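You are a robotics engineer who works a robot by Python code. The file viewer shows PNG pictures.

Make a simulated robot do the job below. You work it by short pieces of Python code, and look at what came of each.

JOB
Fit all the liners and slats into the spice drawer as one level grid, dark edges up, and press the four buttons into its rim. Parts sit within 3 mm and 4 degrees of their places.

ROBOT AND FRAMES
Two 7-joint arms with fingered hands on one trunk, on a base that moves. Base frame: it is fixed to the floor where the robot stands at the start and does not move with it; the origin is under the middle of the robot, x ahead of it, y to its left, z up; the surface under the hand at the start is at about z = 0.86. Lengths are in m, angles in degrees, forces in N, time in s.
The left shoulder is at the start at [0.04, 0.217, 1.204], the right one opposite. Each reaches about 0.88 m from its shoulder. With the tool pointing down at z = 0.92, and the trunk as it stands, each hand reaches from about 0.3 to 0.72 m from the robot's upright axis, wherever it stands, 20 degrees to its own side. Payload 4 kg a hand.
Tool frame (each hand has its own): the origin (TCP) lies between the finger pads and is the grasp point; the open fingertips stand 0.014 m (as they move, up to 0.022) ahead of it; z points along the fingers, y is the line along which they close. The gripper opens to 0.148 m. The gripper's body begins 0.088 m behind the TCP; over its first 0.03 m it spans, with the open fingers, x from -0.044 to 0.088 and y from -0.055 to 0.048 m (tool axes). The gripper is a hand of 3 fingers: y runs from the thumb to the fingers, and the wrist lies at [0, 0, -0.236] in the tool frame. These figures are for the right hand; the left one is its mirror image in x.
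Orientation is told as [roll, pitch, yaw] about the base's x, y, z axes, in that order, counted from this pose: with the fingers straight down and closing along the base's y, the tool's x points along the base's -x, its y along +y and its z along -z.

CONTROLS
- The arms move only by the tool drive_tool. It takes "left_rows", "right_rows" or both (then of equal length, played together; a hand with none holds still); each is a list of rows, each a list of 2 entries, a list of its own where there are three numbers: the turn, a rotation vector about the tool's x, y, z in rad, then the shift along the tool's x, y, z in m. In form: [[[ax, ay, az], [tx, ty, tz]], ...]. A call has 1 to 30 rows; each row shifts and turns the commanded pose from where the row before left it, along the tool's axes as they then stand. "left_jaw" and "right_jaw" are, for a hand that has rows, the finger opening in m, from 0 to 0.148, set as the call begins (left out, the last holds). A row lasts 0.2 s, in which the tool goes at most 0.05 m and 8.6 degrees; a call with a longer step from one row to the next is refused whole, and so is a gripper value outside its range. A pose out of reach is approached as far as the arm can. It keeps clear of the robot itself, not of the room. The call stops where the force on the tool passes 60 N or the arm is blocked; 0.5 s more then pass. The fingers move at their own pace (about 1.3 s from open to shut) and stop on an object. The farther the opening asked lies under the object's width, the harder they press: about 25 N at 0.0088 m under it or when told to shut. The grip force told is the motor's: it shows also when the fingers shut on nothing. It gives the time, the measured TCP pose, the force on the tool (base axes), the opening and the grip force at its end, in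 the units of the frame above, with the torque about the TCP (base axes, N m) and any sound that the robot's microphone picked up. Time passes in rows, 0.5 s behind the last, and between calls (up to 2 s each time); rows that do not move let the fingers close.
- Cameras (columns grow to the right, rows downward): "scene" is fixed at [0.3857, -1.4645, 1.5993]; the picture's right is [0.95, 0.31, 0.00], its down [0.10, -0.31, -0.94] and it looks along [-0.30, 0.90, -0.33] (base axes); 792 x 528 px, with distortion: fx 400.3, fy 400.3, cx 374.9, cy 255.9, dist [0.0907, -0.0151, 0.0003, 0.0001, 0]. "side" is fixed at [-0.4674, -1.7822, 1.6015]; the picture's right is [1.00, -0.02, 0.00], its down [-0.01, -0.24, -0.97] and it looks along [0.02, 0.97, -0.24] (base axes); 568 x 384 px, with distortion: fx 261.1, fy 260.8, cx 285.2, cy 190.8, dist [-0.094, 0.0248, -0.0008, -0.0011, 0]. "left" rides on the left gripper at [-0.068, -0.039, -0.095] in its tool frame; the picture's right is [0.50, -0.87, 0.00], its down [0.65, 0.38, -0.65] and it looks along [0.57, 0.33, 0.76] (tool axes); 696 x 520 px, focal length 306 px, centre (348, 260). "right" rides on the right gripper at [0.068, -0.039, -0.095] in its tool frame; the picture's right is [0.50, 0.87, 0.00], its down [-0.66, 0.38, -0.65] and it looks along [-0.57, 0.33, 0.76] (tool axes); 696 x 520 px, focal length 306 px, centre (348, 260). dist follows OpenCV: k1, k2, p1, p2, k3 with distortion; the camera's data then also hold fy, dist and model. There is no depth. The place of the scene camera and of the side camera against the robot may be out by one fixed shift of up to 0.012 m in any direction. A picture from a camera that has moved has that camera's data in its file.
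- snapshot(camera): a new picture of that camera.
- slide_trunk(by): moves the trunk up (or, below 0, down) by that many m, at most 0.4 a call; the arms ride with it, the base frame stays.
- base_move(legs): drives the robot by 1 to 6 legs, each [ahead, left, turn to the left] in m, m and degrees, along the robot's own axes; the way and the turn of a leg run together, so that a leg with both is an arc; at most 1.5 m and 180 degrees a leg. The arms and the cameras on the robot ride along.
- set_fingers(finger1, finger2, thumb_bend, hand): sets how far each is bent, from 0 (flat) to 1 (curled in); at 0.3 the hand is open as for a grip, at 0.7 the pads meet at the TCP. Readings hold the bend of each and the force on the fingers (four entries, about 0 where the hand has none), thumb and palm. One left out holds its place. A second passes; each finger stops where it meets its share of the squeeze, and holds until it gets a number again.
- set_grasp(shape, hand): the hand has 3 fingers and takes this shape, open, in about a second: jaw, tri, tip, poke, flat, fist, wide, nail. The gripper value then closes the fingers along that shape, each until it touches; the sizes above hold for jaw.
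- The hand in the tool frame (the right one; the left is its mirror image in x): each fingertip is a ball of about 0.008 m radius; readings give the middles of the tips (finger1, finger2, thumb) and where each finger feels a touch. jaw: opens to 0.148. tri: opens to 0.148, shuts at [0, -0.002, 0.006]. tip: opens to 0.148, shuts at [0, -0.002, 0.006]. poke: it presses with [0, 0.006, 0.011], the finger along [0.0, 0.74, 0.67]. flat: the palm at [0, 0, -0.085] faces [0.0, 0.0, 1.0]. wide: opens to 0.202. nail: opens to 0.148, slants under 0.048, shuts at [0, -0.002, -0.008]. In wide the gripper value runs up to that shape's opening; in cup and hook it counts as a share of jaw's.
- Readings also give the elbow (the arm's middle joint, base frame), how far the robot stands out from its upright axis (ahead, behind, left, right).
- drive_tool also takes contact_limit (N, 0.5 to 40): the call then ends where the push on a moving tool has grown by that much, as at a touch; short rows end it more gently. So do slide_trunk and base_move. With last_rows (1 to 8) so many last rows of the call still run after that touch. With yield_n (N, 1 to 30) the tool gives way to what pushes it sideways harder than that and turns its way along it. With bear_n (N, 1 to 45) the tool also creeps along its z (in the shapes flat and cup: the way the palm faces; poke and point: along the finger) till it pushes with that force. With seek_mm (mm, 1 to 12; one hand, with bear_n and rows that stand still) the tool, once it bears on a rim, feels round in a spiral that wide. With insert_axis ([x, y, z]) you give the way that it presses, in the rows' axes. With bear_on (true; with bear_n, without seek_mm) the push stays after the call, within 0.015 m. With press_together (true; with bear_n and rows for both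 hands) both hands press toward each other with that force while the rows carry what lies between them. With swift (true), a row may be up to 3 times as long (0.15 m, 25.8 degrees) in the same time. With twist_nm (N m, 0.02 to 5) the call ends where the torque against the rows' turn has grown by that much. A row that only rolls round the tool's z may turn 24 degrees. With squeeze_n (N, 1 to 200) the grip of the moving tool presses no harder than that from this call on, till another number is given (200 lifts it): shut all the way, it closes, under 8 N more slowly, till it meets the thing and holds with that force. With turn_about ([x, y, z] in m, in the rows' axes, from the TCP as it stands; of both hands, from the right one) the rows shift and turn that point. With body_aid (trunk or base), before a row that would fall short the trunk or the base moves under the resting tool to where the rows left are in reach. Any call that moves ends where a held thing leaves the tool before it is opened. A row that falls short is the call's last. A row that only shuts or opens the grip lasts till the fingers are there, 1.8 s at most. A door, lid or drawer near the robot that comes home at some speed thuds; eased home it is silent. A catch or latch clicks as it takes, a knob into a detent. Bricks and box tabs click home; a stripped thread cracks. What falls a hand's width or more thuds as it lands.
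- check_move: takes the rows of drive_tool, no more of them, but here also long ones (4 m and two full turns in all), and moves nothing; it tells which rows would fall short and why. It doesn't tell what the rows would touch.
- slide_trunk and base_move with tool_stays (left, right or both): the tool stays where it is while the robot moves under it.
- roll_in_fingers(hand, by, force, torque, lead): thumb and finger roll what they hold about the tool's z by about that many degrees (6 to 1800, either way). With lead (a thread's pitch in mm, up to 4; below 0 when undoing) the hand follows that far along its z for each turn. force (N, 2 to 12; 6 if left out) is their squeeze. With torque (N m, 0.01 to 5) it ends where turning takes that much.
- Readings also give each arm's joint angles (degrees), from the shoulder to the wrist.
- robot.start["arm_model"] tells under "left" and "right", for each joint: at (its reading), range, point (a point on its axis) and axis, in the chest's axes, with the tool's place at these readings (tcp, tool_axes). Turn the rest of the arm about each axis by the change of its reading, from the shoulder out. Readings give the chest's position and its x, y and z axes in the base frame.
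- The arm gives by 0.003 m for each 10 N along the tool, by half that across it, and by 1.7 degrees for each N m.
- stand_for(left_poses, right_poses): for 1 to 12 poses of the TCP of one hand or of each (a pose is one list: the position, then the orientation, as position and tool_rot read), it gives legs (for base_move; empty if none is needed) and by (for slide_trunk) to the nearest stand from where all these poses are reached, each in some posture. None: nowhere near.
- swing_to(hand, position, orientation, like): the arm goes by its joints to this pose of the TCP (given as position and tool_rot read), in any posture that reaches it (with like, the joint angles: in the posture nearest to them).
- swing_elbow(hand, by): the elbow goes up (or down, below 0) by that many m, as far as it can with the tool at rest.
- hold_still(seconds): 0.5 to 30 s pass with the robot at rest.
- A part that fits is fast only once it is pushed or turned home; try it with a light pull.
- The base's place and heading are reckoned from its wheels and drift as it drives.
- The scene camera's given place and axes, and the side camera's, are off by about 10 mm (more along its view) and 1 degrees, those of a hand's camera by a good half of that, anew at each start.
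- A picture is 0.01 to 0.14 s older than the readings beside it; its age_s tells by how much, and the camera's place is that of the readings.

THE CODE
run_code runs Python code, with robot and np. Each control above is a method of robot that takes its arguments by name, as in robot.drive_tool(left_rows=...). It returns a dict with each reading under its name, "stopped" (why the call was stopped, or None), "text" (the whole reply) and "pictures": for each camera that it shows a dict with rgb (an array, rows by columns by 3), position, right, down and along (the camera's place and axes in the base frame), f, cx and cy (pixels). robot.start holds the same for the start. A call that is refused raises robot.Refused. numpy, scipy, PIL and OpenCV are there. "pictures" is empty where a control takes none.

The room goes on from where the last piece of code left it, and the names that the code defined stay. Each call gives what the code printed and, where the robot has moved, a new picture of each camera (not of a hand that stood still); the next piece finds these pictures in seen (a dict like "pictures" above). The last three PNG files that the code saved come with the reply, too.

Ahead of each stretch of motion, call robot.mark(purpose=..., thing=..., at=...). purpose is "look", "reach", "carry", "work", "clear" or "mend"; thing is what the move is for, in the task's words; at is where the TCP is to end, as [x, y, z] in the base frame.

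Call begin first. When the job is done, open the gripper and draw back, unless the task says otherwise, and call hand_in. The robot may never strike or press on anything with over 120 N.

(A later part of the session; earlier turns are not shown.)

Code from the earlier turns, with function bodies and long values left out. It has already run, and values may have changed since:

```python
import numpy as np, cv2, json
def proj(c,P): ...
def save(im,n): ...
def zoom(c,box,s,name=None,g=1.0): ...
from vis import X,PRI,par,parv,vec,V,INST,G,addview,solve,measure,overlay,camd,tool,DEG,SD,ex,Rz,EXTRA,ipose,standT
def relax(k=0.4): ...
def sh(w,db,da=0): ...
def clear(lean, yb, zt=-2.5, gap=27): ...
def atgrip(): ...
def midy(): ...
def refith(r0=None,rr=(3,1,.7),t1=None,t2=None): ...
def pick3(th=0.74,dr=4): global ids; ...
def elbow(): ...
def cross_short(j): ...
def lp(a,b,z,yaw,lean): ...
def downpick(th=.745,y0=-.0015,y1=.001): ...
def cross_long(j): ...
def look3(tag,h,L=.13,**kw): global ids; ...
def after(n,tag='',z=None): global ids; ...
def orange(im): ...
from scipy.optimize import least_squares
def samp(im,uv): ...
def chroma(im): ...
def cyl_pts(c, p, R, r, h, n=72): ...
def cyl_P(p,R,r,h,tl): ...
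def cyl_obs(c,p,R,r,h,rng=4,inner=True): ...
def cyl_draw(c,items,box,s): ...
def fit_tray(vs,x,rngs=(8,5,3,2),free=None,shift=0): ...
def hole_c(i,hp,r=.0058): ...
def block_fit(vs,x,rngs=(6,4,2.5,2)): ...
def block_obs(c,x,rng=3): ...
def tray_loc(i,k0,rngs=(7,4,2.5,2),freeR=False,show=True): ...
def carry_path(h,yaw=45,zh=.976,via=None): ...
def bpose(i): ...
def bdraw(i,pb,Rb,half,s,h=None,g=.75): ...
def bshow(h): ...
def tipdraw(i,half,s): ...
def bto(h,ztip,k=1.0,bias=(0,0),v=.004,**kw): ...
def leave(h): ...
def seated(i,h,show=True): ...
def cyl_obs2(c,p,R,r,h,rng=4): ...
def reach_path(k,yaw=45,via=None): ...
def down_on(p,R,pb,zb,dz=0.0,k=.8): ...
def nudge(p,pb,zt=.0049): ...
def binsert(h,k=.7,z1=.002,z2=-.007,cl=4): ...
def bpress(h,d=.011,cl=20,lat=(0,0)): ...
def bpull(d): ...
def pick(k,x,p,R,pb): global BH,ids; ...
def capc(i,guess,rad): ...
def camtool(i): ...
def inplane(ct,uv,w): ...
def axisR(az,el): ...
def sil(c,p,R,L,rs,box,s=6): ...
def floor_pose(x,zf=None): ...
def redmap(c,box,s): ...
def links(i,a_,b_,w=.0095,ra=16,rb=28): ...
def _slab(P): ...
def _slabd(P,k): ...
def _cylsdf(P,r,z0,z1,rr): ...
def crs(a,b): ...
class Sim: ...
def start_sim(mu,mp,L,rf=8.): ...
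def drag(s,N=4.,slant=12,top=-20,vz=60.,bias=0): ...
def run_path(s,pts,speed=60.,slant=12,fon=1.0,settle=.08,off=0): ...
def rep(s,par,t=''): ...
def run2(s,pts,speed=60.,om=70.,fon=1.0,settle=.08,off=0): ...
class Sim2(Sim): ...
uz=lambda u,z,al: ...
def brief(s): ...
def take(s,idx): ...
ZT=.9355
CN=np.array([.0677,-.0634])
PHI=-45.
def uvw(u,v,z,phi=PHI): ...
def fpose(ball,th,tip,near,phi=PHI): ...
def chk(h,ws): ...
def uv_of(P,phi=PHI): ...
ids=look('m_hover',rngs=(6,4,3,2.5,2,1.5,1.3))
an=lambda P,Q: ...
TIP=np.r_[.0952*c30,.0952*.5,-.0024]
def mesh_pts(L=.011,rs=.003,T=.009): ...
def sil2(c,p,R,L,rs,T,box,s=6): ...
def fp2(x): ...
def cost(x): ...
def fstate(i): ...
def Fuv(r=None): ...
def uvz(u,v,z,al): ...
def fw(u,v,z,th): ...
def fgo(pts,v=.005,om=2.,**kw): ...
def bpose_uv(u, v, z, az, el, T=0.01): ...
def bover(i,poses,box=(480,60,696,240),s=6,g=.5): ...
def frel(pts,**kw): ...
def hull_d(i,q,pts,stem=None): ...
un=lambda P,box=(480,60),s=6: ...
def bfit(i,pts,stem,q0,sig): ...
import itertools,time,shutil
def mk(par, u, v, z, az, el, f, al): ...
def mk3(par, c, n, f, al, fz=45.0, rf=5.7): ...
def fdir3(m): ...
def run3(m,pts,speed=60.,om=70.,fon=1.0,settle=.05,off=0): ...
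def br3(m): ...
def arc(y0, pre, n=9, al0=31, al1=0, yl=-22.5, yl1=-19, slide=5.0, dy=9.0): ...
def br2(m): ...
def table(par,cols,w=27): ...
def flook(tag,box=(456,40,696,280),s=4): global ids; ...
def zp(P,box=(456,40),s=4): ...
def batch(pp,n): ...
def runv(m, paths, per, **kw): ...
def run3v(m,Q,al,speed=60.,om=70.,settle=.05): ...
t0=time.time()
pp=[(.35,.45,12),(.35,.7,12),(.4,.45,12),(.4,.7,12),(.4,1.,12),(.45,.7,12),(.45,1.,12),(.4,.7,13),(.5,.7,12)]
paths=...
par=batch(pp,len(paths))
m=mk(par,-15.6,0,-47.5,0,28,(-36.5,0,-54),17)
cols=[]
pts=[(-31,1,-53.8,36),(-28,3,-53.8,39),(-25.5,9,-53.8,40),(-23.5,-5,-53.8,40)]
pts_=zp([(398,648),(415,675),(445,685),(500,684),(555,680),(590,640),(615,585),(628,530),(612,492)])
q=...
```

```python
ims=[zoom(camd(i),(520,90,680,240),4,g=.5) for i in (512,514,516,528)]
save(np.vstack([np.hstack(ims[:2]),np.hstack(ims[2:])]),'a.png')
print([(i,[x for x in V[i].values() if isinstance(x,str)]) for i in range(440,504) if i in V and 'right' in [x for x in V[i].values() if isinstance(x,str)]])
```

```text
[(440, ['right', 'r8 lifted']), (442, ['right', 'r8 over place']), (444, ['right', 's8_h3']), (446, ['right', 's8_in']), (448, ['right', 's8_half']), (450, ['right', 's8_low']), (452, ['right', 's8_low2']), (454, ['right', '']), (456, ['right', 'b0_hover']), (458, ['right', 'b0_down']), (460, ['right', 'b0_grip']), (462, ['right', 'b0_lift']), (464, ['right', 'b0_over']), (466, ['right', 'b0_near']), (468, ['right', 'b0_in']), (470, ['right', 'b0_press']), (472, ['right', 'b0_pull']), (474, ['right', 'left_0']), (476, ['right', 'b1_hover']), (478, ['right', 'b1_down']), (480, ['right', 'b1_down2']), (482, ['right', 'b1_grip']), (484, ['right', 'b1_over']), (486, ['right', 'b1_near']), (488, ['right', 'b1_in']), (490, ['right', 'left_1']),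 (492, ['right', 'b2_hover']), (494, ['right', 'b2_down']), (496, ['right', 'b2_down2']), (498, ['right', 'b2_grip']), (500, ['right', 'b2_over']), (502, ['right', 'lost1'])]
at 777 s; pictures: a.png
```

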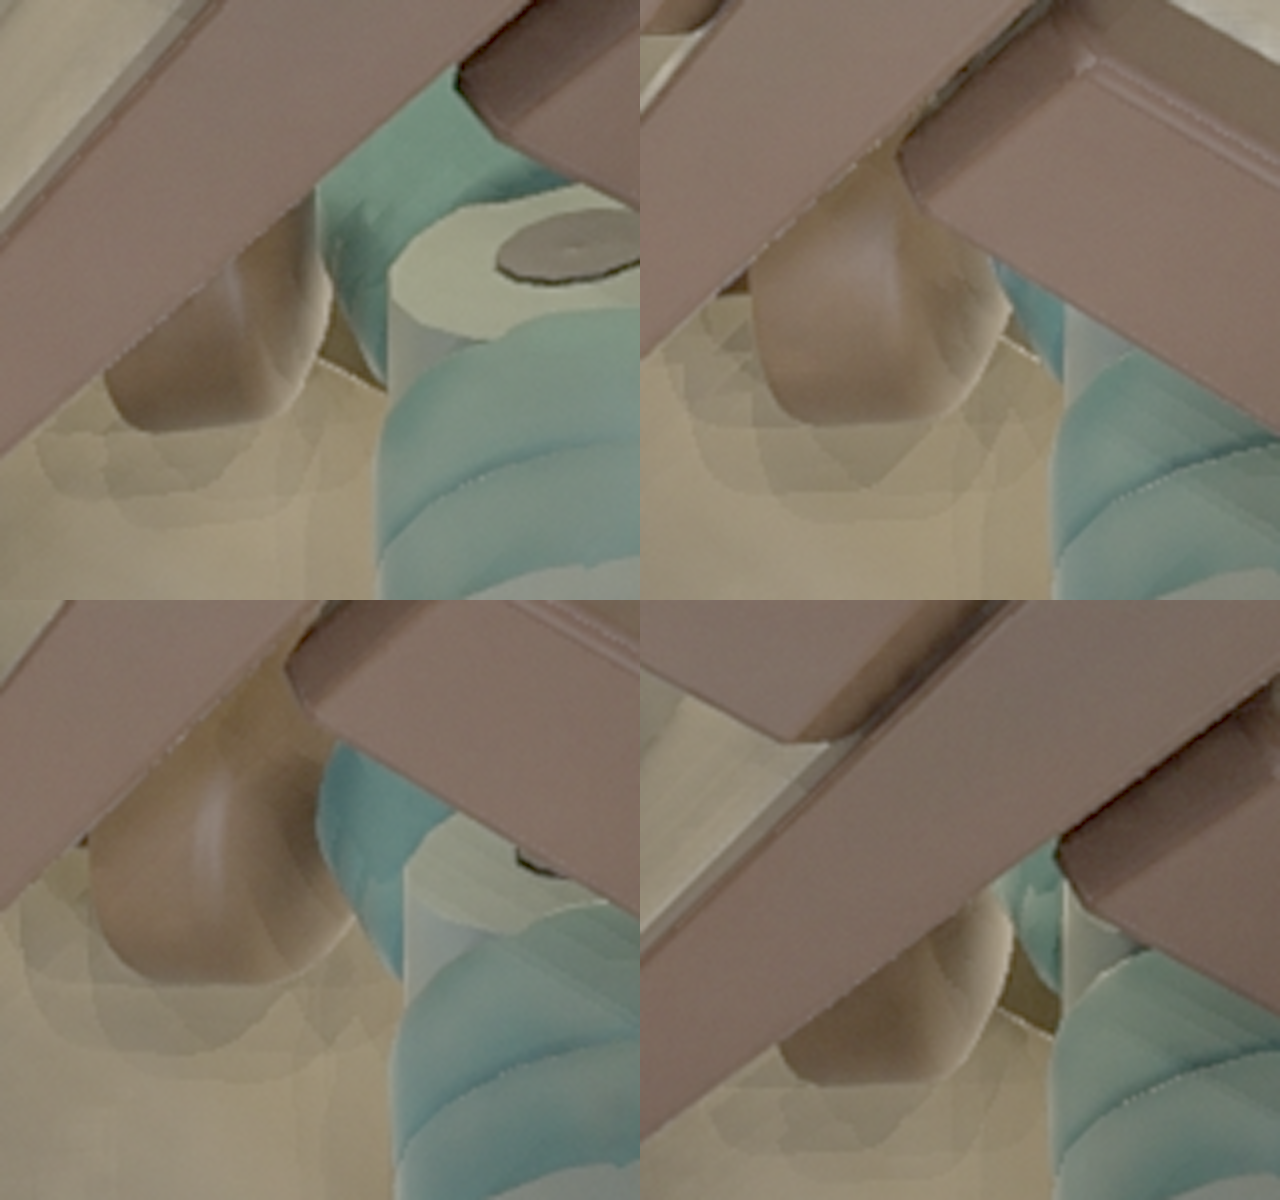

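```python
def tp(P,off): return zp([(x-off[0],y-off[1]) for x,y in P],(520,90),4)
OB={512:tp([(106,378),(120,415),(145,432),(200,428),(260,420),(290,398),(318,345),(331,295)],(0,0)),
    514:tp([(752,270),(757,340),(770,390),(800,420),(830,426),(900,423),(950,405),(980,365),(1008,312)],(640,0)),
    516:tp([(90,850),(93,915),(115,962),(160,983),(220,984),(280,980),(325,952),(350,920)],(0,600)),
    528:tp([(780,1045),(795,1072),(820,1085),(870,1085),(930,1082),(965,1050),(995,990),(1010,935)],(640,600)),
    522:zp([(225,480),(240,535),(290,578),(370,598),(440,585),(628,380),(630,335),(440,238),(478,232)],(480,0)),
    524:zp([(52,765),(110,802),(180,814),(250,802),(305,762),(355,702),(385,640)],(480,0)),
    526:zp([(262,645),(300,668),(350,673),(420,658),(490,612),(535,535),(556,450),(552,385)])}
def dome(t,h,r=14.,e=.8):
    th=np.arange(96)*np.pi/48; prof=[(r-e,0),(r,e),(r,t-e)]+[(x*(r-e),t+h*(1-x*x)) for x in (1,.85,.7,.55,.4,.2,0.01)]
    return np.vstack([np.c_[a*np.cos(th),a*np.sin(th),0*th+z] for a,z in prof])*1e-3
def hd2(i,q,pts,D):
    c=camd(i); R=axisR((PHI+180+q[3])*DEG,q[4]*DEG); P=proj(c,uvw(*q[:3])+D@R.T); h=cv2.convexHull(P.astype(np.float32))
    return np.array([cv2.pointPolygonTest(h,(float(a),float(b)),True) for a,b in pts])
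def gaps(q,D,L_=12):
    R=axisR((PHI+180+q[3])*DEG,q[4]*DEG); P=uvw(*q[:3])+D@R.T; S_=uvw(*q[:3])-R[:,2]*L_*1e-3
    return np.array([CN[0]-P[:,0].max(),P[:,1].min()-CN[1],P[:,2].min()-(ZT-.06),CN[0]-S_[0]-.003*np.hypot(R[1,2],R[2,2]),S_[1]-CN[1]-.003*np.hypot(R[0,2],R[2,2])])*1e3
keys=[512,514,516,528,522,526]; Q0={512:(-15,0,-46,0,0),514:(-15,0,-46,0,0),516:(-14,0,-43,0,15),528:(-15,0,-44,0,-15),522:(-17,0,-50,0,44),526:(-15.5,0,-47.5,0,28)}
def resj(x):
    t,h,da,db=x[:4]; D=dome(t,h); out=[np.array([da,db])/1.]
    for j,i in enumerate(keys):
        q=x[4+5*j:9+5*j]; out.append(hd2(i,q,OB[i],D)/.5); g_=gaps(q,D)
        if i==522: out.append(hd2(524,q,OB[524],D)/.5)
        out.append([(g_[0]+da)/1.,(g_[1]+db)/1.,g_[2]/(.7 if i not in(516,528) else 3),q[3]/8])
    return np.concatenate(out)
x0=np.r_[7.5,3,0,0,np.concatenate([Q0[i] for i in keys])].astype(float); st=np.r_[.1,.1,.1,.1,np.tile([.1,.1,.1,.5,.5],len(keys))]
sol=least_squares(resj,x0,jac=lambda x: np.array([(resj(x+d)-resj(x-d))/(2*d.sum()) for d in np.diag(st)]).T,x_scale=st,loss='soft_l1',max_nfev=25)
print(sol.x[:4].round(2),sol.cost); D=dome(*sol.x[:2])
for j,i in enumerate(keys): q=sol.x[4+5*j:9+5*j]; print(i,q.round(1),gaps(q,D).round(1),hd2(i,q,OB[i],D).round(1))
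```

```text
[ 9.09  3.41 -0.93 -0.14] 32.84494479037045
512 [-14.9   1.2 -45.6   3.9  -1.2] [ 1.   1.4  0.2 -1.3  1.3] [ 0.2 -0.6  0.1 -0.1  0.2  0.1 -0.5  0.1]
514 [-15.5  -1.4 -46.    1.5  -4.5] [ 2.9  0.3 -0.6  1.3 -0.5] [-0.1  0.1 -0.1  0.6 -0.5 -0.1  0.4  0.1 -0.2]
516 [-13.8  -0.1 -44.3   1.8   9.9] [ 0.6 -0.1  2.1 -0.9 -0.6] [ 0.4 -0.2 -0.4 -0.4  0.8  0.7 -0.4 -0. ]
528 [-12.1  -0.5 -44.8   1.9  -3.4] [-0.1 -1.5  0.8 -1.9 -2.2] [-0.1  0.1  0.4 -0.2 -0.1 -0.2 -0.1  0.4]
522 [-17.8  -0.3 -49.2  10.7  42.8] [ 2.2 -0.1  1.   3.1  4.6] [-0.2  0.3  0.6  1.3  2.  -0.4 -0.1  0.6 -0.3]
526 [-15.8   1.1 -48.1   6.9  28.4] [ 0.9  0.6 -0.  -0.   2.9] [ 1.5 -1.1 -0.4  2.1 -0.1 -0.1 -0.1  0.1]
at 777 s; pictures: none, as the robot has not moved
```

```python
D=dome(9.,3.3); DB_=D
def bfit2(i,pts,starts,wall=.7,D=D,touch=True,L_=11.5):
    out=[]
    for q0 in starts:
        def rs(q):
            g_=gaps(q,D,L_); ga=min(g_[0],g_[3]); gb=min(g_[1],g_[4])
            return np.r_[hd2(i,q,pts,D)/.5,(ga if touch else min(ga,0))/wall,(gb if touch else min(gb,0))/wall,min(g_[2],0)/.5,q[3]/30]
        st=np.array([.1,.1,.1,.5,.5]); so=least_squares(rs,np.array(q0,float),jac=lambda x: np.array([(rs(x+d)-rs(x-d))/(2*d.sum()) for d in np.diag(st)]).T,x_scale=st,max_nfev=40)
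        out.append((so.cost,so.x))
    out.sort(key=lambda t:t[0]); seen_=[]
    for c_,q in out:
        if any(np.abs(q-p).max()<2 for p in seen_): continue
        seen_.append(q); print('cost %.1f'%c_,q.round(1),'gaps',gaps(q,D,L_).round(1),hd2(i,q,pts,D).round(1))
    return seen_
def bover2(i,poses,box=(500,80,696,260),s=5,g=.5,D=None):
    c=camd(i); box=np.array(box); im=zoom(c,box,s,g=g).copy(); th=np.arange(72)*np.pi/36; ring=np.c_[np.cos(th),np.sin(th),0*th]
    f=lambda P: np.round(((proj(c,P)-box[:2]+.5)*s-.5)*16).astype(np.int32)
    for q,col in zip(poses,((255,0,0),(0,0,255),(255,255,0))):
        R=axisR((PHI+180+q[3])*DEG,q[4]*DEG); p=uvw(*q[:3])
        for P in (ring*.014+[0,0,.0008],ring*.014+[0,0,.0082],ring*.0027+[0,0,-.0115],ring*.001+[0,0,.0123]):
            for x in f(p+P@R.T): cv2.circle(im,tuple(int(k) for k in x),18,col,-1,cv2.LINE_AA,4)
    for z in (0,-.06):
        for P in ([[CN[0],CN[1],ZT+z],[CN[0]-.047,CN[1],ZT+z]],[[CN[0],CN[1],ZT+z],[CN[0],CN[1]+.052,ZT+z]]):
            P=np.array(P); P=P[0]+np.linspace(0,1,30)[:,None]*(P[1]-P[0])
            for x in f(P): cv2.circle(im,tuple(int(k) for k in x),18,(0,255,0),-1,cv2.LINE_AA,4)
    return im
qs=bfit2(528,OB[528],[(-15,0,z,az,el) for z in (-46,-38) for az in (-15,0,15) for el in (-25,0,20)])
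save(bover2(528,qs[:2],box=(440,80,696,290)),'a.png'); print(camd(528)['position'].round(4))
```

```text
cost 5.9 [-12.3  -0.8 -44.5   2.1  -2.7] gaps [ 0.3 -1.6  1.1 -1.2 -1.9] [-0.  -0.   0.4 -0.2 -0.  -0.1 -0.1  0.4]
cost 20.6 [-12.1  -1.7 -43.4 -13.9 -20.4] gaps [-2.1 -0.5  0.6  1.6 -3.7] [-0.7  0.5  0.5 -0.2 -0.3  0.  -0.1  0.5]
cost 126.9 [-10.2  -0.3 -34.8  44.8 -56.6] gaps [-3.9 -7.  10.4 -1.4  4. ] [ 3.6 -1.5 -2.7 -0.  -0.4 -0.8  2.7 -0.4]
[-0.014  -0.0844  0.988 ]
at 777 s; pictures: a.png
```

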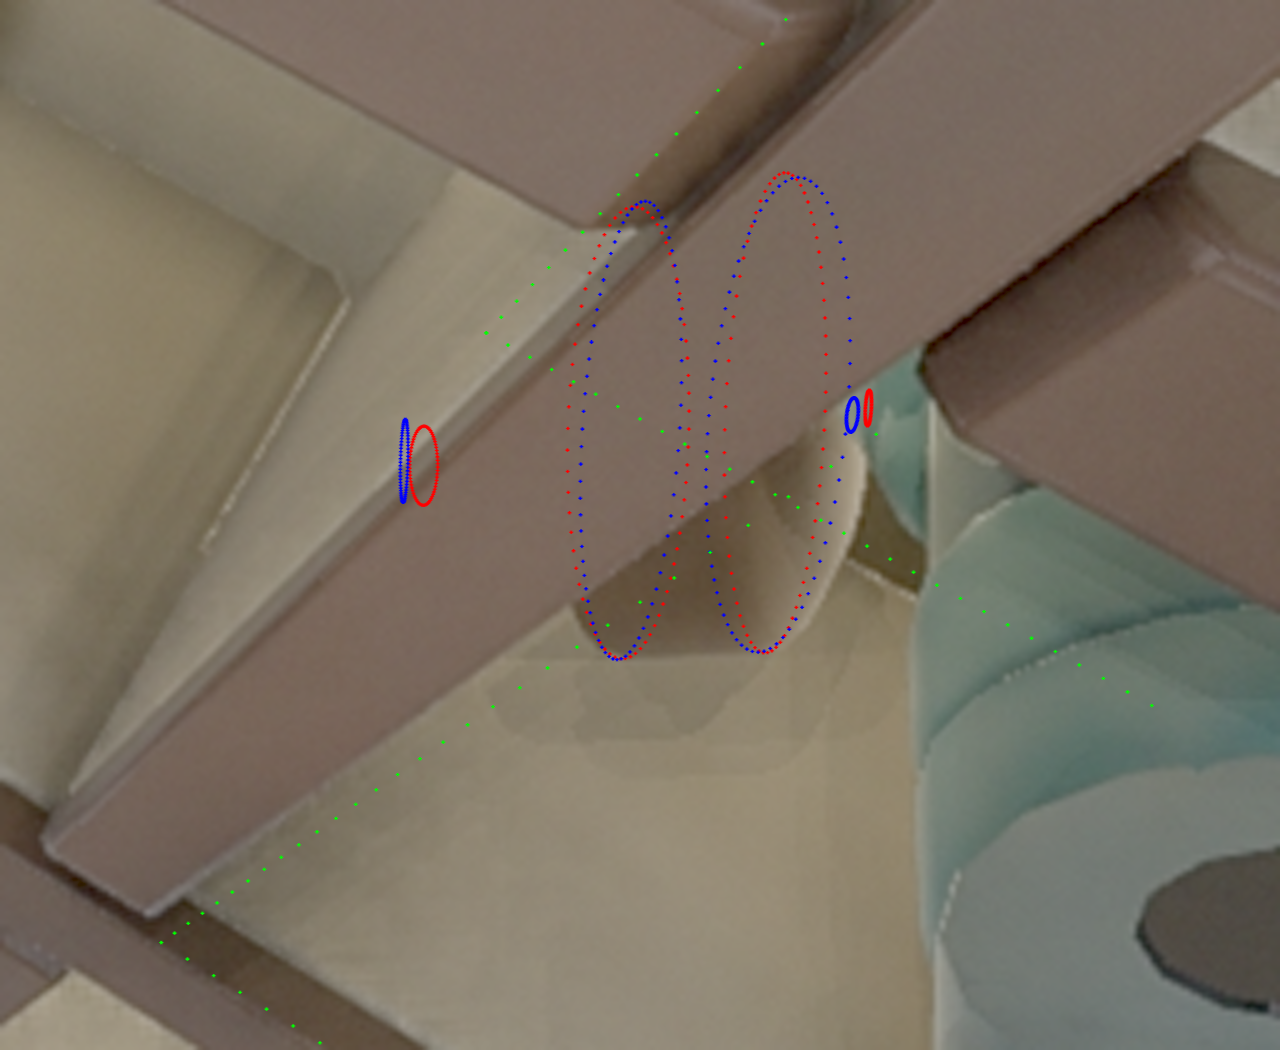

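```python
t0=time.time()
pp=[(.35,.45,12),(.35,.7,12),(.4,.45,12),(.4,.7,12),(.4,1.,12),(.45,.7,12),(.5,.7,12),(.5,1,12),(.4,.7,13)]
paths=[[(-33,1,z_,24),(-29,3,z_,24),(-28,8,z_,25),(-27.5,-4,z_,25),(-25,-5,-54.3,25),(-24,8,-54.3,25),(-23.5,-6,-54.3,25),(-22.5,1,-54.3,31)] for z_ in (-54.3,-52.5)]
par=batch(pp,len(paths)); m=mk(par,-15.6,0,-47.5,0,28,(-36.5,0,-54),17); m.fz=45; m.g=.04; cols=[]
for j in runv(m,paths,len(pp)): cols.append(br2(m))
table(par,cols[2:],25); print(time.time()-t0)
```

```text
(0.35, 0.45, 12) u-15 v0 z-45 el352/2 F0  |u-15 v-0 z-45 el349/-1 F0|u-15 v0 z-43 el335/-1 F1 |u-15 v0 z-43 el336/0 F2  |u-15 v-1 z-42 el335/2 F3 |u-15 v0 z-41 el329/-1 F2 
(0.35, 0.7, 12) u-15 v0 z-45 el351/3 F0  |u-15 v-0 z-45 el349/-1 F0|u-15 v-0 z-43 el336/0 F1 |u-15 v0 z-43 el337/1 F3  |u-15 v-1 z-42 el335/2 F3 |u-15 v0 z-41 el331/0 F3  
(0.4, 0.45, 12) u-15 v0 z-45 el353/3 F0  |u-15 v-0 z-45 el349/-1 F0|u-15 v0 z-43 el336/-1 F1 |u-15 v0 z-43 el338/-1 F3 |u-15 v0 z-43 el337/-1 F3 |u-15 v0 z-43 el336/-1 F4 
(0.4, 0.7, 12) u-15 v0 z-45 el351/4 F0  |u-15 v-0 z-45 el349/-1 F0|u-15 v-0 z-43 el337/0 F1 |u-15 v-0 z-43 el338/1 F3 |u-15 v-0 z-43 el337/1 F4 |u-15 v-0 z-43 el336/1 F4 
(0.4, 1.0, 12) u-15 v0 z-46 el0/3 F1    |u-15 v-0 z-45 el349/-2 F0|u-15 v-1 z-44 el339/1 F2 |u-15 v-0 z-44 el338/6 F4 |u-15 v-0 z-43 el338/1 F5 |u-15 v-0 z-43 el336/1 F5 
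(0.45, 0.7, 12) u-15 v0 z-45 el351/6 F0  |u-15 v-1 z-44 el346/-1 F0|u-15 v-1 z-44 el339/1 F2 |u-15 v-0 z-44 el337/2 F3 |u-15 v-0 z-44 el337/1 F4 |u-15 v-0 z-43 el336/1 F5 
(0.5, 0.7, 12) u-16 v0 z-45 el352/7 F0  |u-15 v-1 z-44 el344/-0 F0|u-15 v-1 z-44 el341/0 F3 |u-15 v-0 z-43 el337/2 F2 |u-15 v-1 z-43 el337/1 F4 |u-15 v-0 z-43 el336/2 F5 
(0.5, 1, 12) u-16 v0 z-45 el350/9 F0  |u-16 v-2 z-44 el337/2 F0 |u-16 v-2 z-44 el336/2 F3 |u-15 v-0 z-44 el336/6 F3 |u-15 v-1 z-43 el336/1 F5 |u-15 v-0 z-43 el335/3 F5 
(0.4, 0.7, 13) u-16 v1 z-46 el360/5 F2  |u-16 v-1 z-46 el356/-5 F3|u-15 v-0 z-43 el336/0 F1 |u-15 v0 z-43 el336/1 F2  |u-15 v-0 z-43 el335/-0 F3|u-15 v0 z-42 el334/-0 F4 
(0.35, 0.45, 12) u-15 v0 z-45 el356/2 F1  |u-15 v-0 z-45 el353/-2 F1|u-15 v0 z-43 el336/-2 F1 |u-15 v0 z-43 el337/-1 F3 |u-15 v-1 z-42 el335/2 F3 |u-15 v0 z-41 el330/-0 F3 
(0.35, 0.7, 12) u-15 v0 z-45 el352/4 F0  |u-15 v-0 z-44 el347/-1 F0|u-15 v-0 z-44 el336/0 F1 |u-15 v0 z-44 el338/0 F3  |u-15 v-1 z-43 el335/2 F4 |u-15 v-0 z-43 el335/2 F4 
(0.4, 0.45, 12) u-15 v0 z-46 el360/3 F1  |u-15 v-0 z-46 el358/-2 F2|u-15 v-0 z-45 el353/-2 F4|u-14 v0 z-44 el338/-0 F3 |u-14 v0 z-44 el338/-1 F3 |u-15 v0 z-44 el337/-0 F4 
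(0.4, 0.7, 12) u-15 v0 z-45 el353/4 F0  |u-15 v-0 z-44 el347/-1 F0|u-15 v-0 z-44 el337/1 F2 |u-15 v-0 z-44 el338/1 F3 |u-15 v-0 z-43 el337/1 F4 |u-15 v-0 z-43 el336/1 F5 
(0.4, 1.0, 12) u-16 v0 z-45 el352/7 F1  |u-15 v-1 z-44 el339/1 F1 |u-15 v-1 z-44 el335/3 F3 |u-15 v-0 z-44 el337/6 F3 |u-15 v-1 z-43 el336/2 F5 |u-15 v-0 z-43 el335/2 F5 
(0.45, 0.7, 12) u-15 v0 z-46 el358/4 F1  |u-15 v-0 z-45 el354/-2 F1|u-15 v-0 z-45 el349/-2 F3|u-14 v0 z-44 el340/-0 F3 |u-14 v-0 z-44 el339/-0 F4|u-14 v0 z-44 el338/-0 F5 
(0.5, 0.7, 12) u-15 v0 z-46 el360/6 F2  |u-15 v-1 z-46 el358/-3 F3|u-15 v-1 z-46 el358/-3 F6|u-15 v0 z-45 el347/2 F4  |u-14 v-0 z-44 el339/0 F4 |u-14 v0 z-44 el338/1 F5  
(0.5, 1, 12) u-16 v0 z-45 el353/9 F1  |u-16 v-1 z-44 el343/-0 F1|u-15 v-1 z-44 el341/0 F4 |u-15 v-0 z-44 el337/5 F3 |u-15 v-1 z-44 el337/1 F5 |u-15 v-0 z-43 el336/2 F5 
(0.4, 0.7, 13) u-16 v1 z-46 el1/5 F3    |u-16 v-1 z-46 el359/-5 F3|u-16 v-1 z-46 el358/-5 F6|u-15 v0 z-44 el339/2 F3  |u-15 v-0 z-43 el335/-0 F3|u-15 v0 z-42 el334/-0 F4 
17.40532088279724
at 777 s; pictures: none, as the robot has not moved
```

```python
pts=[(-22,-4.7,-55.3,40),(-20.5,8,-55.3,41),(-20,-4.5,-55.3,42),(-19.5,1.5,-55.3,45.5)]
chk('right',[fw(*q) for q in pts])
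fgo(pts,v=.010,om=7,contact_limit=10)
b=flook('rub2')
```

```text
1 | every row is in reach
t=779.0 right cmd [ 0.1031 -0.0972  0.9464] [-15.19 -32.07 -32.28] err [-4.9  2.5  0.   1.1  0.9  0.8] F [-7.4  1.9  3.6] T [0.36 0.69 0.25] w 0.1764 g 0.2 q [  97   36 -120  120 -164  135  169]
   ['stops so far: 1, the hardest at 65 N']
  tips [[84.6, 46.6, -2.5], [-81.7, 48.5, -2.2], [0.7, -94.8, -3.2]] ff [10.3, 0.0, 0.0, 0.0, 0.0, 0.0] w 0.1764 g 0.2 [('right_touch', [[0.086, 0.05, 0.0008], None, None])]
view 530 right n 939 med 0.38 >1px 0.16 dt [-0.8  0.1  2. ] dr [-0.08 -0.12  0.07] 
view 531 left n 1142 med 0.17 >1px 0.02 dt [ 0.2  0.1 -0.2] dr [ 0.08  0.08 -0.1 ] 
  right at [ 0.0985 -0.0954  0.9476] [-14.11 -31.21 -31.47] moved est by [ 0.3 -0.7  1.1] [-0.02 -0.06 -0.04]
  left at [-0.1698  0.3617  1.1299] [145.91  -0.25  -0.2 ] moved est by [-0.8  0.4  0. ] [-0.01 -0.02 -0.06]
ball uvz [-25.3  -2.2 -52.7] ab [ 48.2 -47. ] dip [ 39.  -37.8] pip [ 32.9 -31.4] z 1.7 slant 29.9 theta 44.3 F uvz [-6.6 -3.9  3.6]
at 779 s; pictures: scene, right, side, a.png
```

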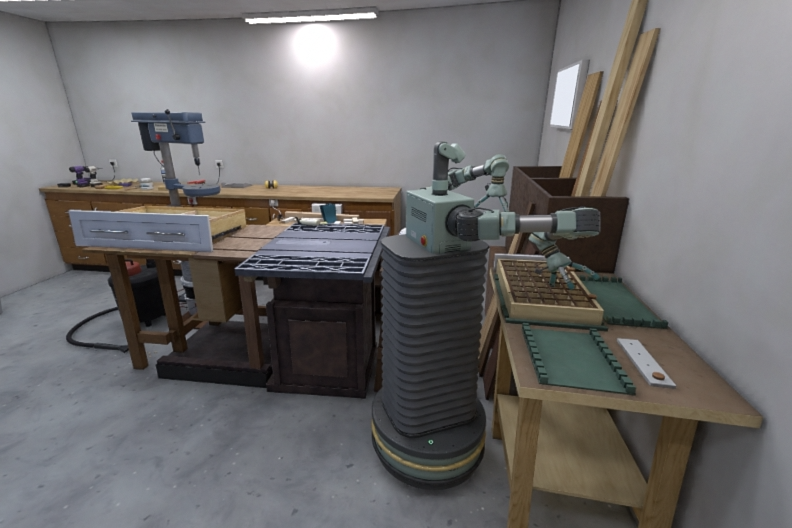

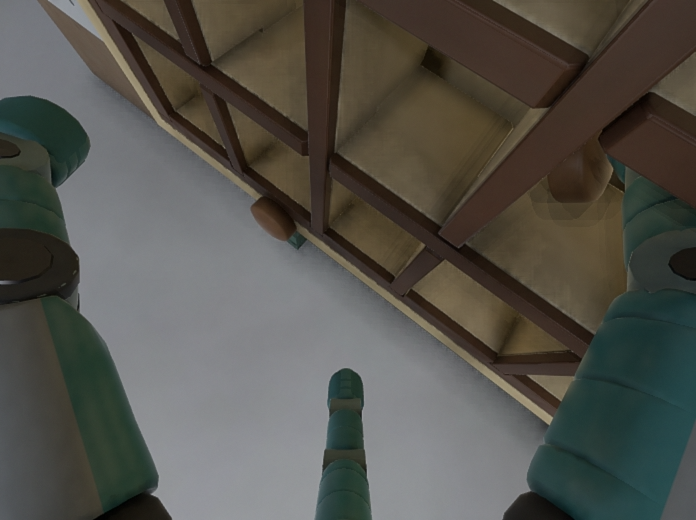

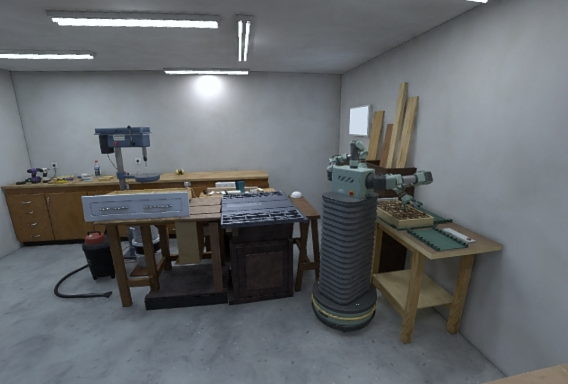

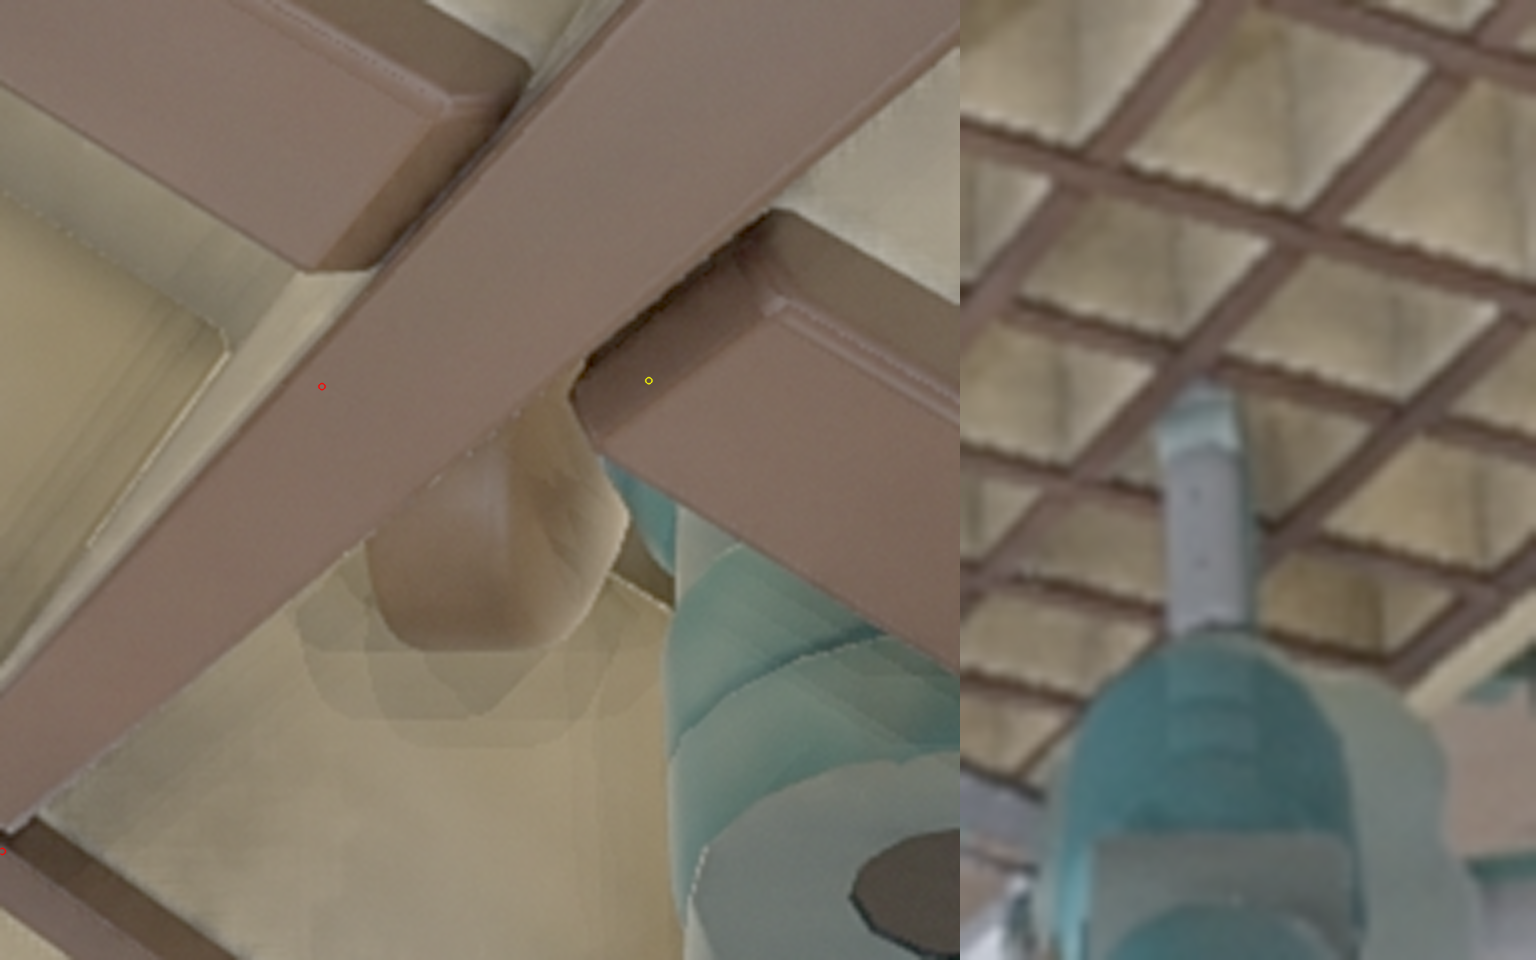

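```python
OB[530]=zp([(366,545),(372,595),(392,635),(420,650),(470,651),(535,648),(570,628),(600,585),(628,520)])
qs=bfit2(530,OB[530],[(-15,0,z,az,el) for z in (-46,) for az in (-15,0,15) for el in (-25,0,20)],wall=2.)
qs4=bfit2(514,OB[514],[(-15,0,z,az,el) for z in (-46,) for az in (-15,0,15) for el in (-25,0,20)],wall=2.)
save(np.hstack([bover2(530,qs[:2],box=(520,90,696,250),s=4),bover2(514,qs4[:2],box=(520,90,696,250),s=4)]),'a.png')
for i in (510,514,524,526,528,530):
    p,R=V[i]['T0']; print(i,'kinematic ball z',((p+R@TIP)[2]-ZT)*1e3,'vision',uv_of(tool(i)[0]+tool(i)[1]@TIP)[2])
```

```text
cost 2.9 [-14.4  -1.5 -43.9   2.9  -0.7] gaps [ 2.4 -0.7  2.   0.7 -0.8] [ 0.5 -0.3 -0.7  0.1 -0.1  0.7 -0.  -0.3  0. ]
cost 3.7 [-14.   -2.5 -42.4 -19.8 -28.2] gaps [-1.   0.2  1.4  4.6 -2.9] [-0.1 -0.2  0.3  0.6 -0.2 -0.2 -0.7  0.2  0.3]
cost 2.3 [-15.8  -1.8 -45.6   1.6  -4.1] gaps [ 3.3  0.3 -0.2  2.  -0.2] [-0.   0.1 -0.2  0.5 -0.5 -0.1  0.4  0.1 -0.2]
cost 6.2 [-15.2  -2.6 -43.9 -16.5 -30.8] gaps [ 0.2  0.2 -0.1  5.2 -1.8] [-0.1 -0.2 -0.1  1.  -0.  -1.  -0.1  0.8 -0.3]
510 kinematic ball z -55.141658293699216 vision -54.29726827133696
514 kinematic ball z -54.10077409044733 vision -55.11131396603874
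524 kinematic ball z -53.14957985463609 vision -53.83480280628494
526 kinematic ball z -54.155913365964366 vision -53.88424484874243
528 kinematic ball z -53.62976979622602 vision -53.14336387468577
530 kinematic ball z -54.26130205510449 vision -52.72310040967931
at 779 s; pictures: a.png
```

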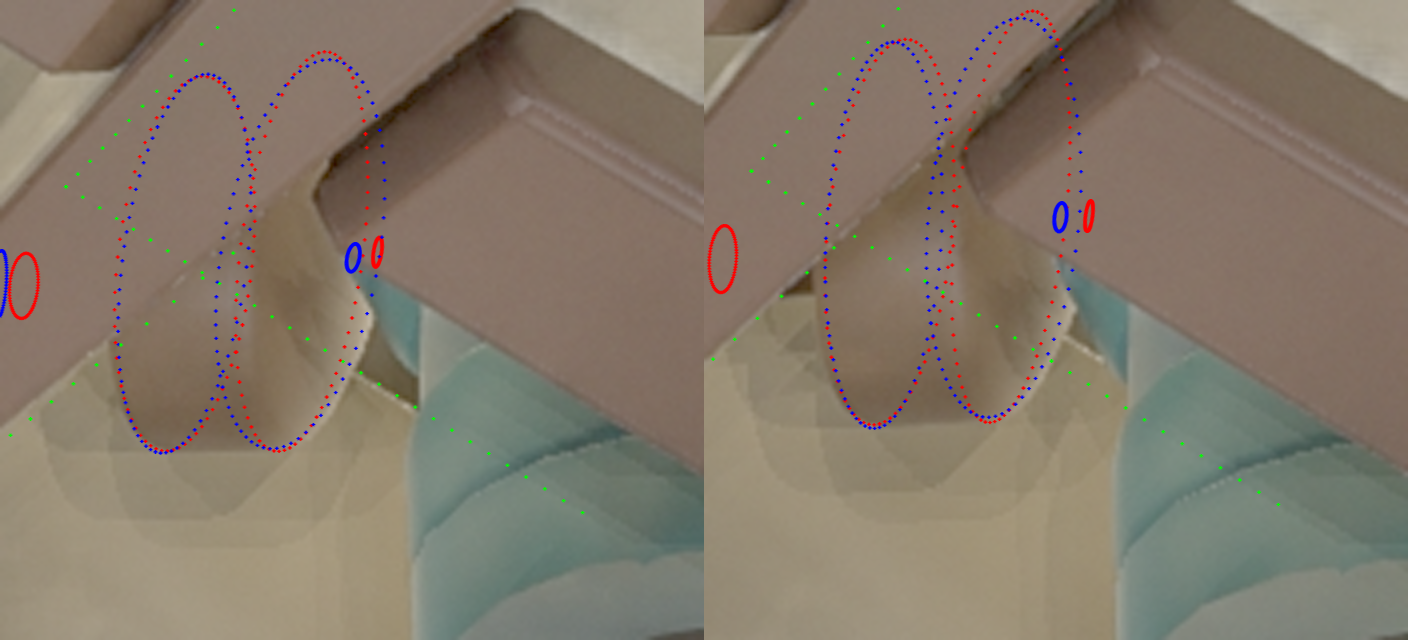

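```python
t0=time.time()
pp=[(.4,.45,12),(.4,.7,12),(.5,.5,12),(.5,.7,12),(.5,1,12),(.6,.7,12),(.6,1,12),(.7,1,12)]
paths=[[(-25,0,-53.8,28),(-24.5,A_,-53.8,28),(-24,-A_,-53.8,28),(-23.5,A_,-53.8,28),(-23,-A_,-53.8,28),(-22.5,0,-53.8,31),(-22.5,0,-44,31),(-22.5,0,-34,31)] for A_ in (4,7,10)]
par=batch(pp,len(paths)); m=mk(par,-15.1,0,-46,0,0,(-30,0,-53.8),28); m.fz=45; m.g=.04; cols=[]
for j in runv(m,paths,len(pp)): cols.append(br2(m))
table(par,cols[1:],25); print(time.time()-t0)
```

```text
(0.4, 0.45, 12) u-15 v0 z-46 el358/2 F5  |u-15 v-0 z-46 el356/-2 F6|u-15 v0 z-45 el354/2 F6  |u-14 v-0 z-45 el351/-2 F6|u-15 v0 z-43 el336/-0 F4 |u-14 v0 z-34 el338/-1 F4 |u-14 v0 z-24 el338/-1 F4 
(0.4, 0.7, 12) u-15 v0 z-46 el358/2 F6  |u-15 v-0 z-45 el356/-2 F6|u-15 v0 z-45 el354/2 F6  |u-15 v-0 z-43 el337/1 F4 |u-15 v-0 z-43 el336/1 F4 |u-14 v0 z-35 el339/-1 F5 |u-14 v0 z-25 el338/-1 F5 
(0.5, 0.5, 12) u-15 v0 z-46 el358/2 F5  |u-15 v-0 z-46 el357/-2 F6|u-15 v0 z-45 el356/2 F6  |u-15 v-0 z-45 el354/-2 F6|u-14 v-0 z-45 el354/-1 F7|u-14 v0 z-41 el16/-0 F9  |u-14 v0 z-40 el23/-0 F6  
(0.5, 0.7, 12) u-15 v0 z-46 el358/2 F6  |u-15 v-0 z-46 el357/-2 F6|u-15 v0 z-45 el355/2 F7  |u-15 v-0 z-45 el354/-2 F7|u-14 v-0 z-45 el354/-1 F6|u-14 v0 z-41 el16/-0 F9  |u-15 v0 z-40 el25/-0 F7  
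(0.5, 1, 12) u-15 v0 z-46 el358/2 F6  |u-15 v-0 z-46 el356/-2 F6|u-15 v0 z-45 el355/2 F7  |u-15 v-0 z-45 el354/-2 F7|u-14 v-0 z-45 el353/-1 F6|u-14 v0 z-41 el16/-0 F9  |u-15 v0 z-40 el29/-0 F8  
(0.6, 0.7, 12) u-15 v0 z-46 el358/2 F6  |u-15 v-0 z-46 el357/-2 F6|u-15 v0 z-45 el356/2 F7  |u-15 v-0 z-45 el354/-2 F7|u-14 v-0 z-45 el354/-1 F6|u-14 v0 z-41 el16/-0 F9  |u-15 v0 z-40 el26/-0 F6  
(0.6, 1, 12) u-15 v0 z-46 el358/2 F6  |u-15 v-0 z-46 el357/-2 F7|u-15 v0 z-45 el355/2 F7  |u-15 v-0 z-45 el354/-2 F7|u-14 v-0 z-45 el354/-1 F6|u-14 v0 z-41 el16/-0 F9  |u-15 v0 z-40 el30/-0 F8  
(0.7, 1, 12) u-15 v0 z-46 el358/2 F6  |u-15 v-0 z-46 el357/-2 F7|u-15 v0 z-45 el356/2 F7  |u-15 v-0 z-45 el354/-2 F7|u-15 v-0 z-45 el354/-1 F6|u-14 v0 z-41 el16/-0 F9  |u-15 v0 z-40 el30/-0 F8  
(0.4, 0.45, 12) u-15 v0 z-45 el351/2 F3  |u-15 v-1 z-42 el333/3 F2 |u-15 v-1 z-42 el333/4 F2 |u-15 v-1 z-42 el333/3 F3 |u-15 v-1 z-42 el333/3 F3 |u-15 v1 z-32 el333/-3 F3 |u-15 v1 z-22 el333/-4 F3 
(0.4, 0.7, 12) u-15 v0 z-44 el336/1 F2  |u-15 v-0 z-43 el336/1 F3 |u-15 v-0 z-43 el335/1 F3 |u-15 v-0 z-43 el336/1 F4 |u-15 v-0 z-43 el335/1 F4 |u-15 v1 z-33 el335/-3 F4 |u-15 v1 z-23 el334/-3 F4 
(0.5, 0.5, 12) u-15 v0 z-46 el358/3 F5  |u-15 v0 z-43 el335/-2 F2 |u-15 v0 z-43 el337/-1 F3 |u-15 v0 z-43 el336/-2 F3 |u-15 v0 z-43 el336/-2 F4 |u-14 v0 z-37 el351/1 F7  |u-14 v0 z-32 el16/0 F9   
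(0.5, 0.7, 12) u-15 v0 z-45 el355/3 F5  |u-15 v-0 z-44 el341/-0 F3|u-15 v0 z-44 el337/1 F4  |u-14 v-0 z-44 el338/-0 F4|u-14 v0 z-44 el337/0 F5  |u-15 v0 z-39 el1/2 F8    |u-14 v0 z-35 el18/0 F8   
(0.5, 1, 12) u-15 v1 z-46 el356/4 F6  |u-15 v-1 z-45 el354/-3 F7|u-15 v0 z-45 el350/3 F6  |u-14 v-0 z-44 el345/-2 F6|u-14 v0 z-44 el339/-0 F5 |u-15 v0 z-38 el0/2 F8    |u-14 v0 z-35 el19/0 F10  
(0.6, 0.7, 12) u-15 v0 z-46 el356/3 F5  |u-15 v-0 z-45 el353/-3 F6|u-15 v0 z-45 el350/2 F6  |u-15 v-0 z-44 el347/-2 F6|u-14 v0 z-44 el346/1 F6  |u-14 v0 z-40 el7/2 F9    |u-14 v0 z-37 el18/0 F7   
(0.6, 1, 12) u-15 v1 z-46 el357/3 F6  |u-15 v-1 z-45 el355/-3 F7|u-15 v0 z-45 el352/3 F7  |u-15 v-0 z-45 el350/-2 F7|u-14 v0 z-45 el348/1 F6  |u-14 v0 z-40 el11/1 F9   |u-14 v0 z-38 el24/0 F8   
(0.7, 1, 12) u-15 v1 z-46 el357/3 F7  |u-15 v-1 z-45 el355/-3 F7|u-15 v0 z-45 el353/3 F7  |u-15 v-0 z-45 el350/-2 F7|u-14 v0 z-45 el349/1 F6  |u-14 v0 z-40 el12/1 F9   |u-15 v0 z-39 el25/0 F8   
(0.4, 0.45, 12) u-16 v-1 z-43 el332/7 F1 |u-15 v1 z-41 el332/-5 F0 |u-15 v-1 z-39 el332/3 F0 |u-15 v0 z-38 el332/-3 F0 |u-15 v1 z-38 el329/-6 F1 |u-15 v1 z-29 el329/-6 F1 |u-15 v1 z-19 el329/-6 F1 
(0.4, 0.7, 12) u-17 v-1 z-44 el332/15 F1|u-17 v-3 z-43 el333/2 F7 |u-16 v-1 z-42 el332/10 F1|u-16 v-2 z-41 el333/3 F5 |u-15 v-1 z-40 el330/5 F2 |u-15 v1 z-30 el329/-6 F2 |u-15 v1 z-20 el329/-6 F2 
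(0.5, 0.5, 12) u-15 v-0 z-44 el338/4 F2 |u-15 v-1 z-43 el337/1 F3 |u-15 v-0 z-43 el335/3 F3 |u-15 v-1 z-43 el337/1 F4 |u-15 v-0 z-43 el336/2 F4 |u-15 v0 z-38 el359/2 F8  |u-14 v0 z-34 el17/0 F8   
(0.5, 0.7, 12) u-16 v-1 z-43 el332/12 F0|u-17 v-3 z-43 el334/2 F6 |u-16 v-1 z-42 el332/8 F1 |u-16 v-2 z-42 el335/2 F6 |u-15 v-1 z-42 el331/5 F4 |u-14 v0 z-34 el338/-1 F4 |u-14 v0 z-24 el338/-1 F4 
(0.5, 1, 12) u-18 v0 z-44 el333/16 F3 |u-17 v-1 z-43 el337/-8 F6|u-18 v-1 z-43 el332/24 F1|u-19 v-6 z-43 el332/3 F13|u-17 v-3 z-41 el328/7 F4 |u-16 v-2 z-32 el330/5 F4 |u-15 v-1 z-23 el333/4 F4 
(0.6, 0.7, 12) u-17 v0 z-44 el341/11 F3 |u-16 v-2 z-43 el335/2 F5 |u-15 v-1 z-42 el332/6 F2 |u-16 v-1 z-42 el335/0 F5 |u-15 v-1 z-42 el333/3 F4 |u-14 v0 z-37 el354/2 F7  |u-14 v0 z-32 el17/0 F10  
(0.6, 1, 12) u-17 v1 z-44 el346/13 F6 |u-16 v-0 z-44 el339/-5 F4|u-16 v0 z-44 el336/6 F5  |u-16 v-0 z-44 el337/-7 F6|u-15 v0 z-43 el336/-0 F6 |u-15 v0 z-39 el358/2 F9  |u-14 v0 z-34 el18/0 F10  
(0.7, 1, 12) u-17 v1 z-44 el346/12 F6 |u-16 v-1 z-44 el342/-8 F5|u-15 v0 z-44 el339/4 F5  |u-16 v-0 z-44 el337/-5 F6|u-14 v0 z-44 el338/-0 F6 |u-15 v1 z-39 el2/2 F9    |u-14 v0 z-35 el19/-0 F10 
29.35789155960083
at 779 s; pictures: none, as the robot has not moved
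```

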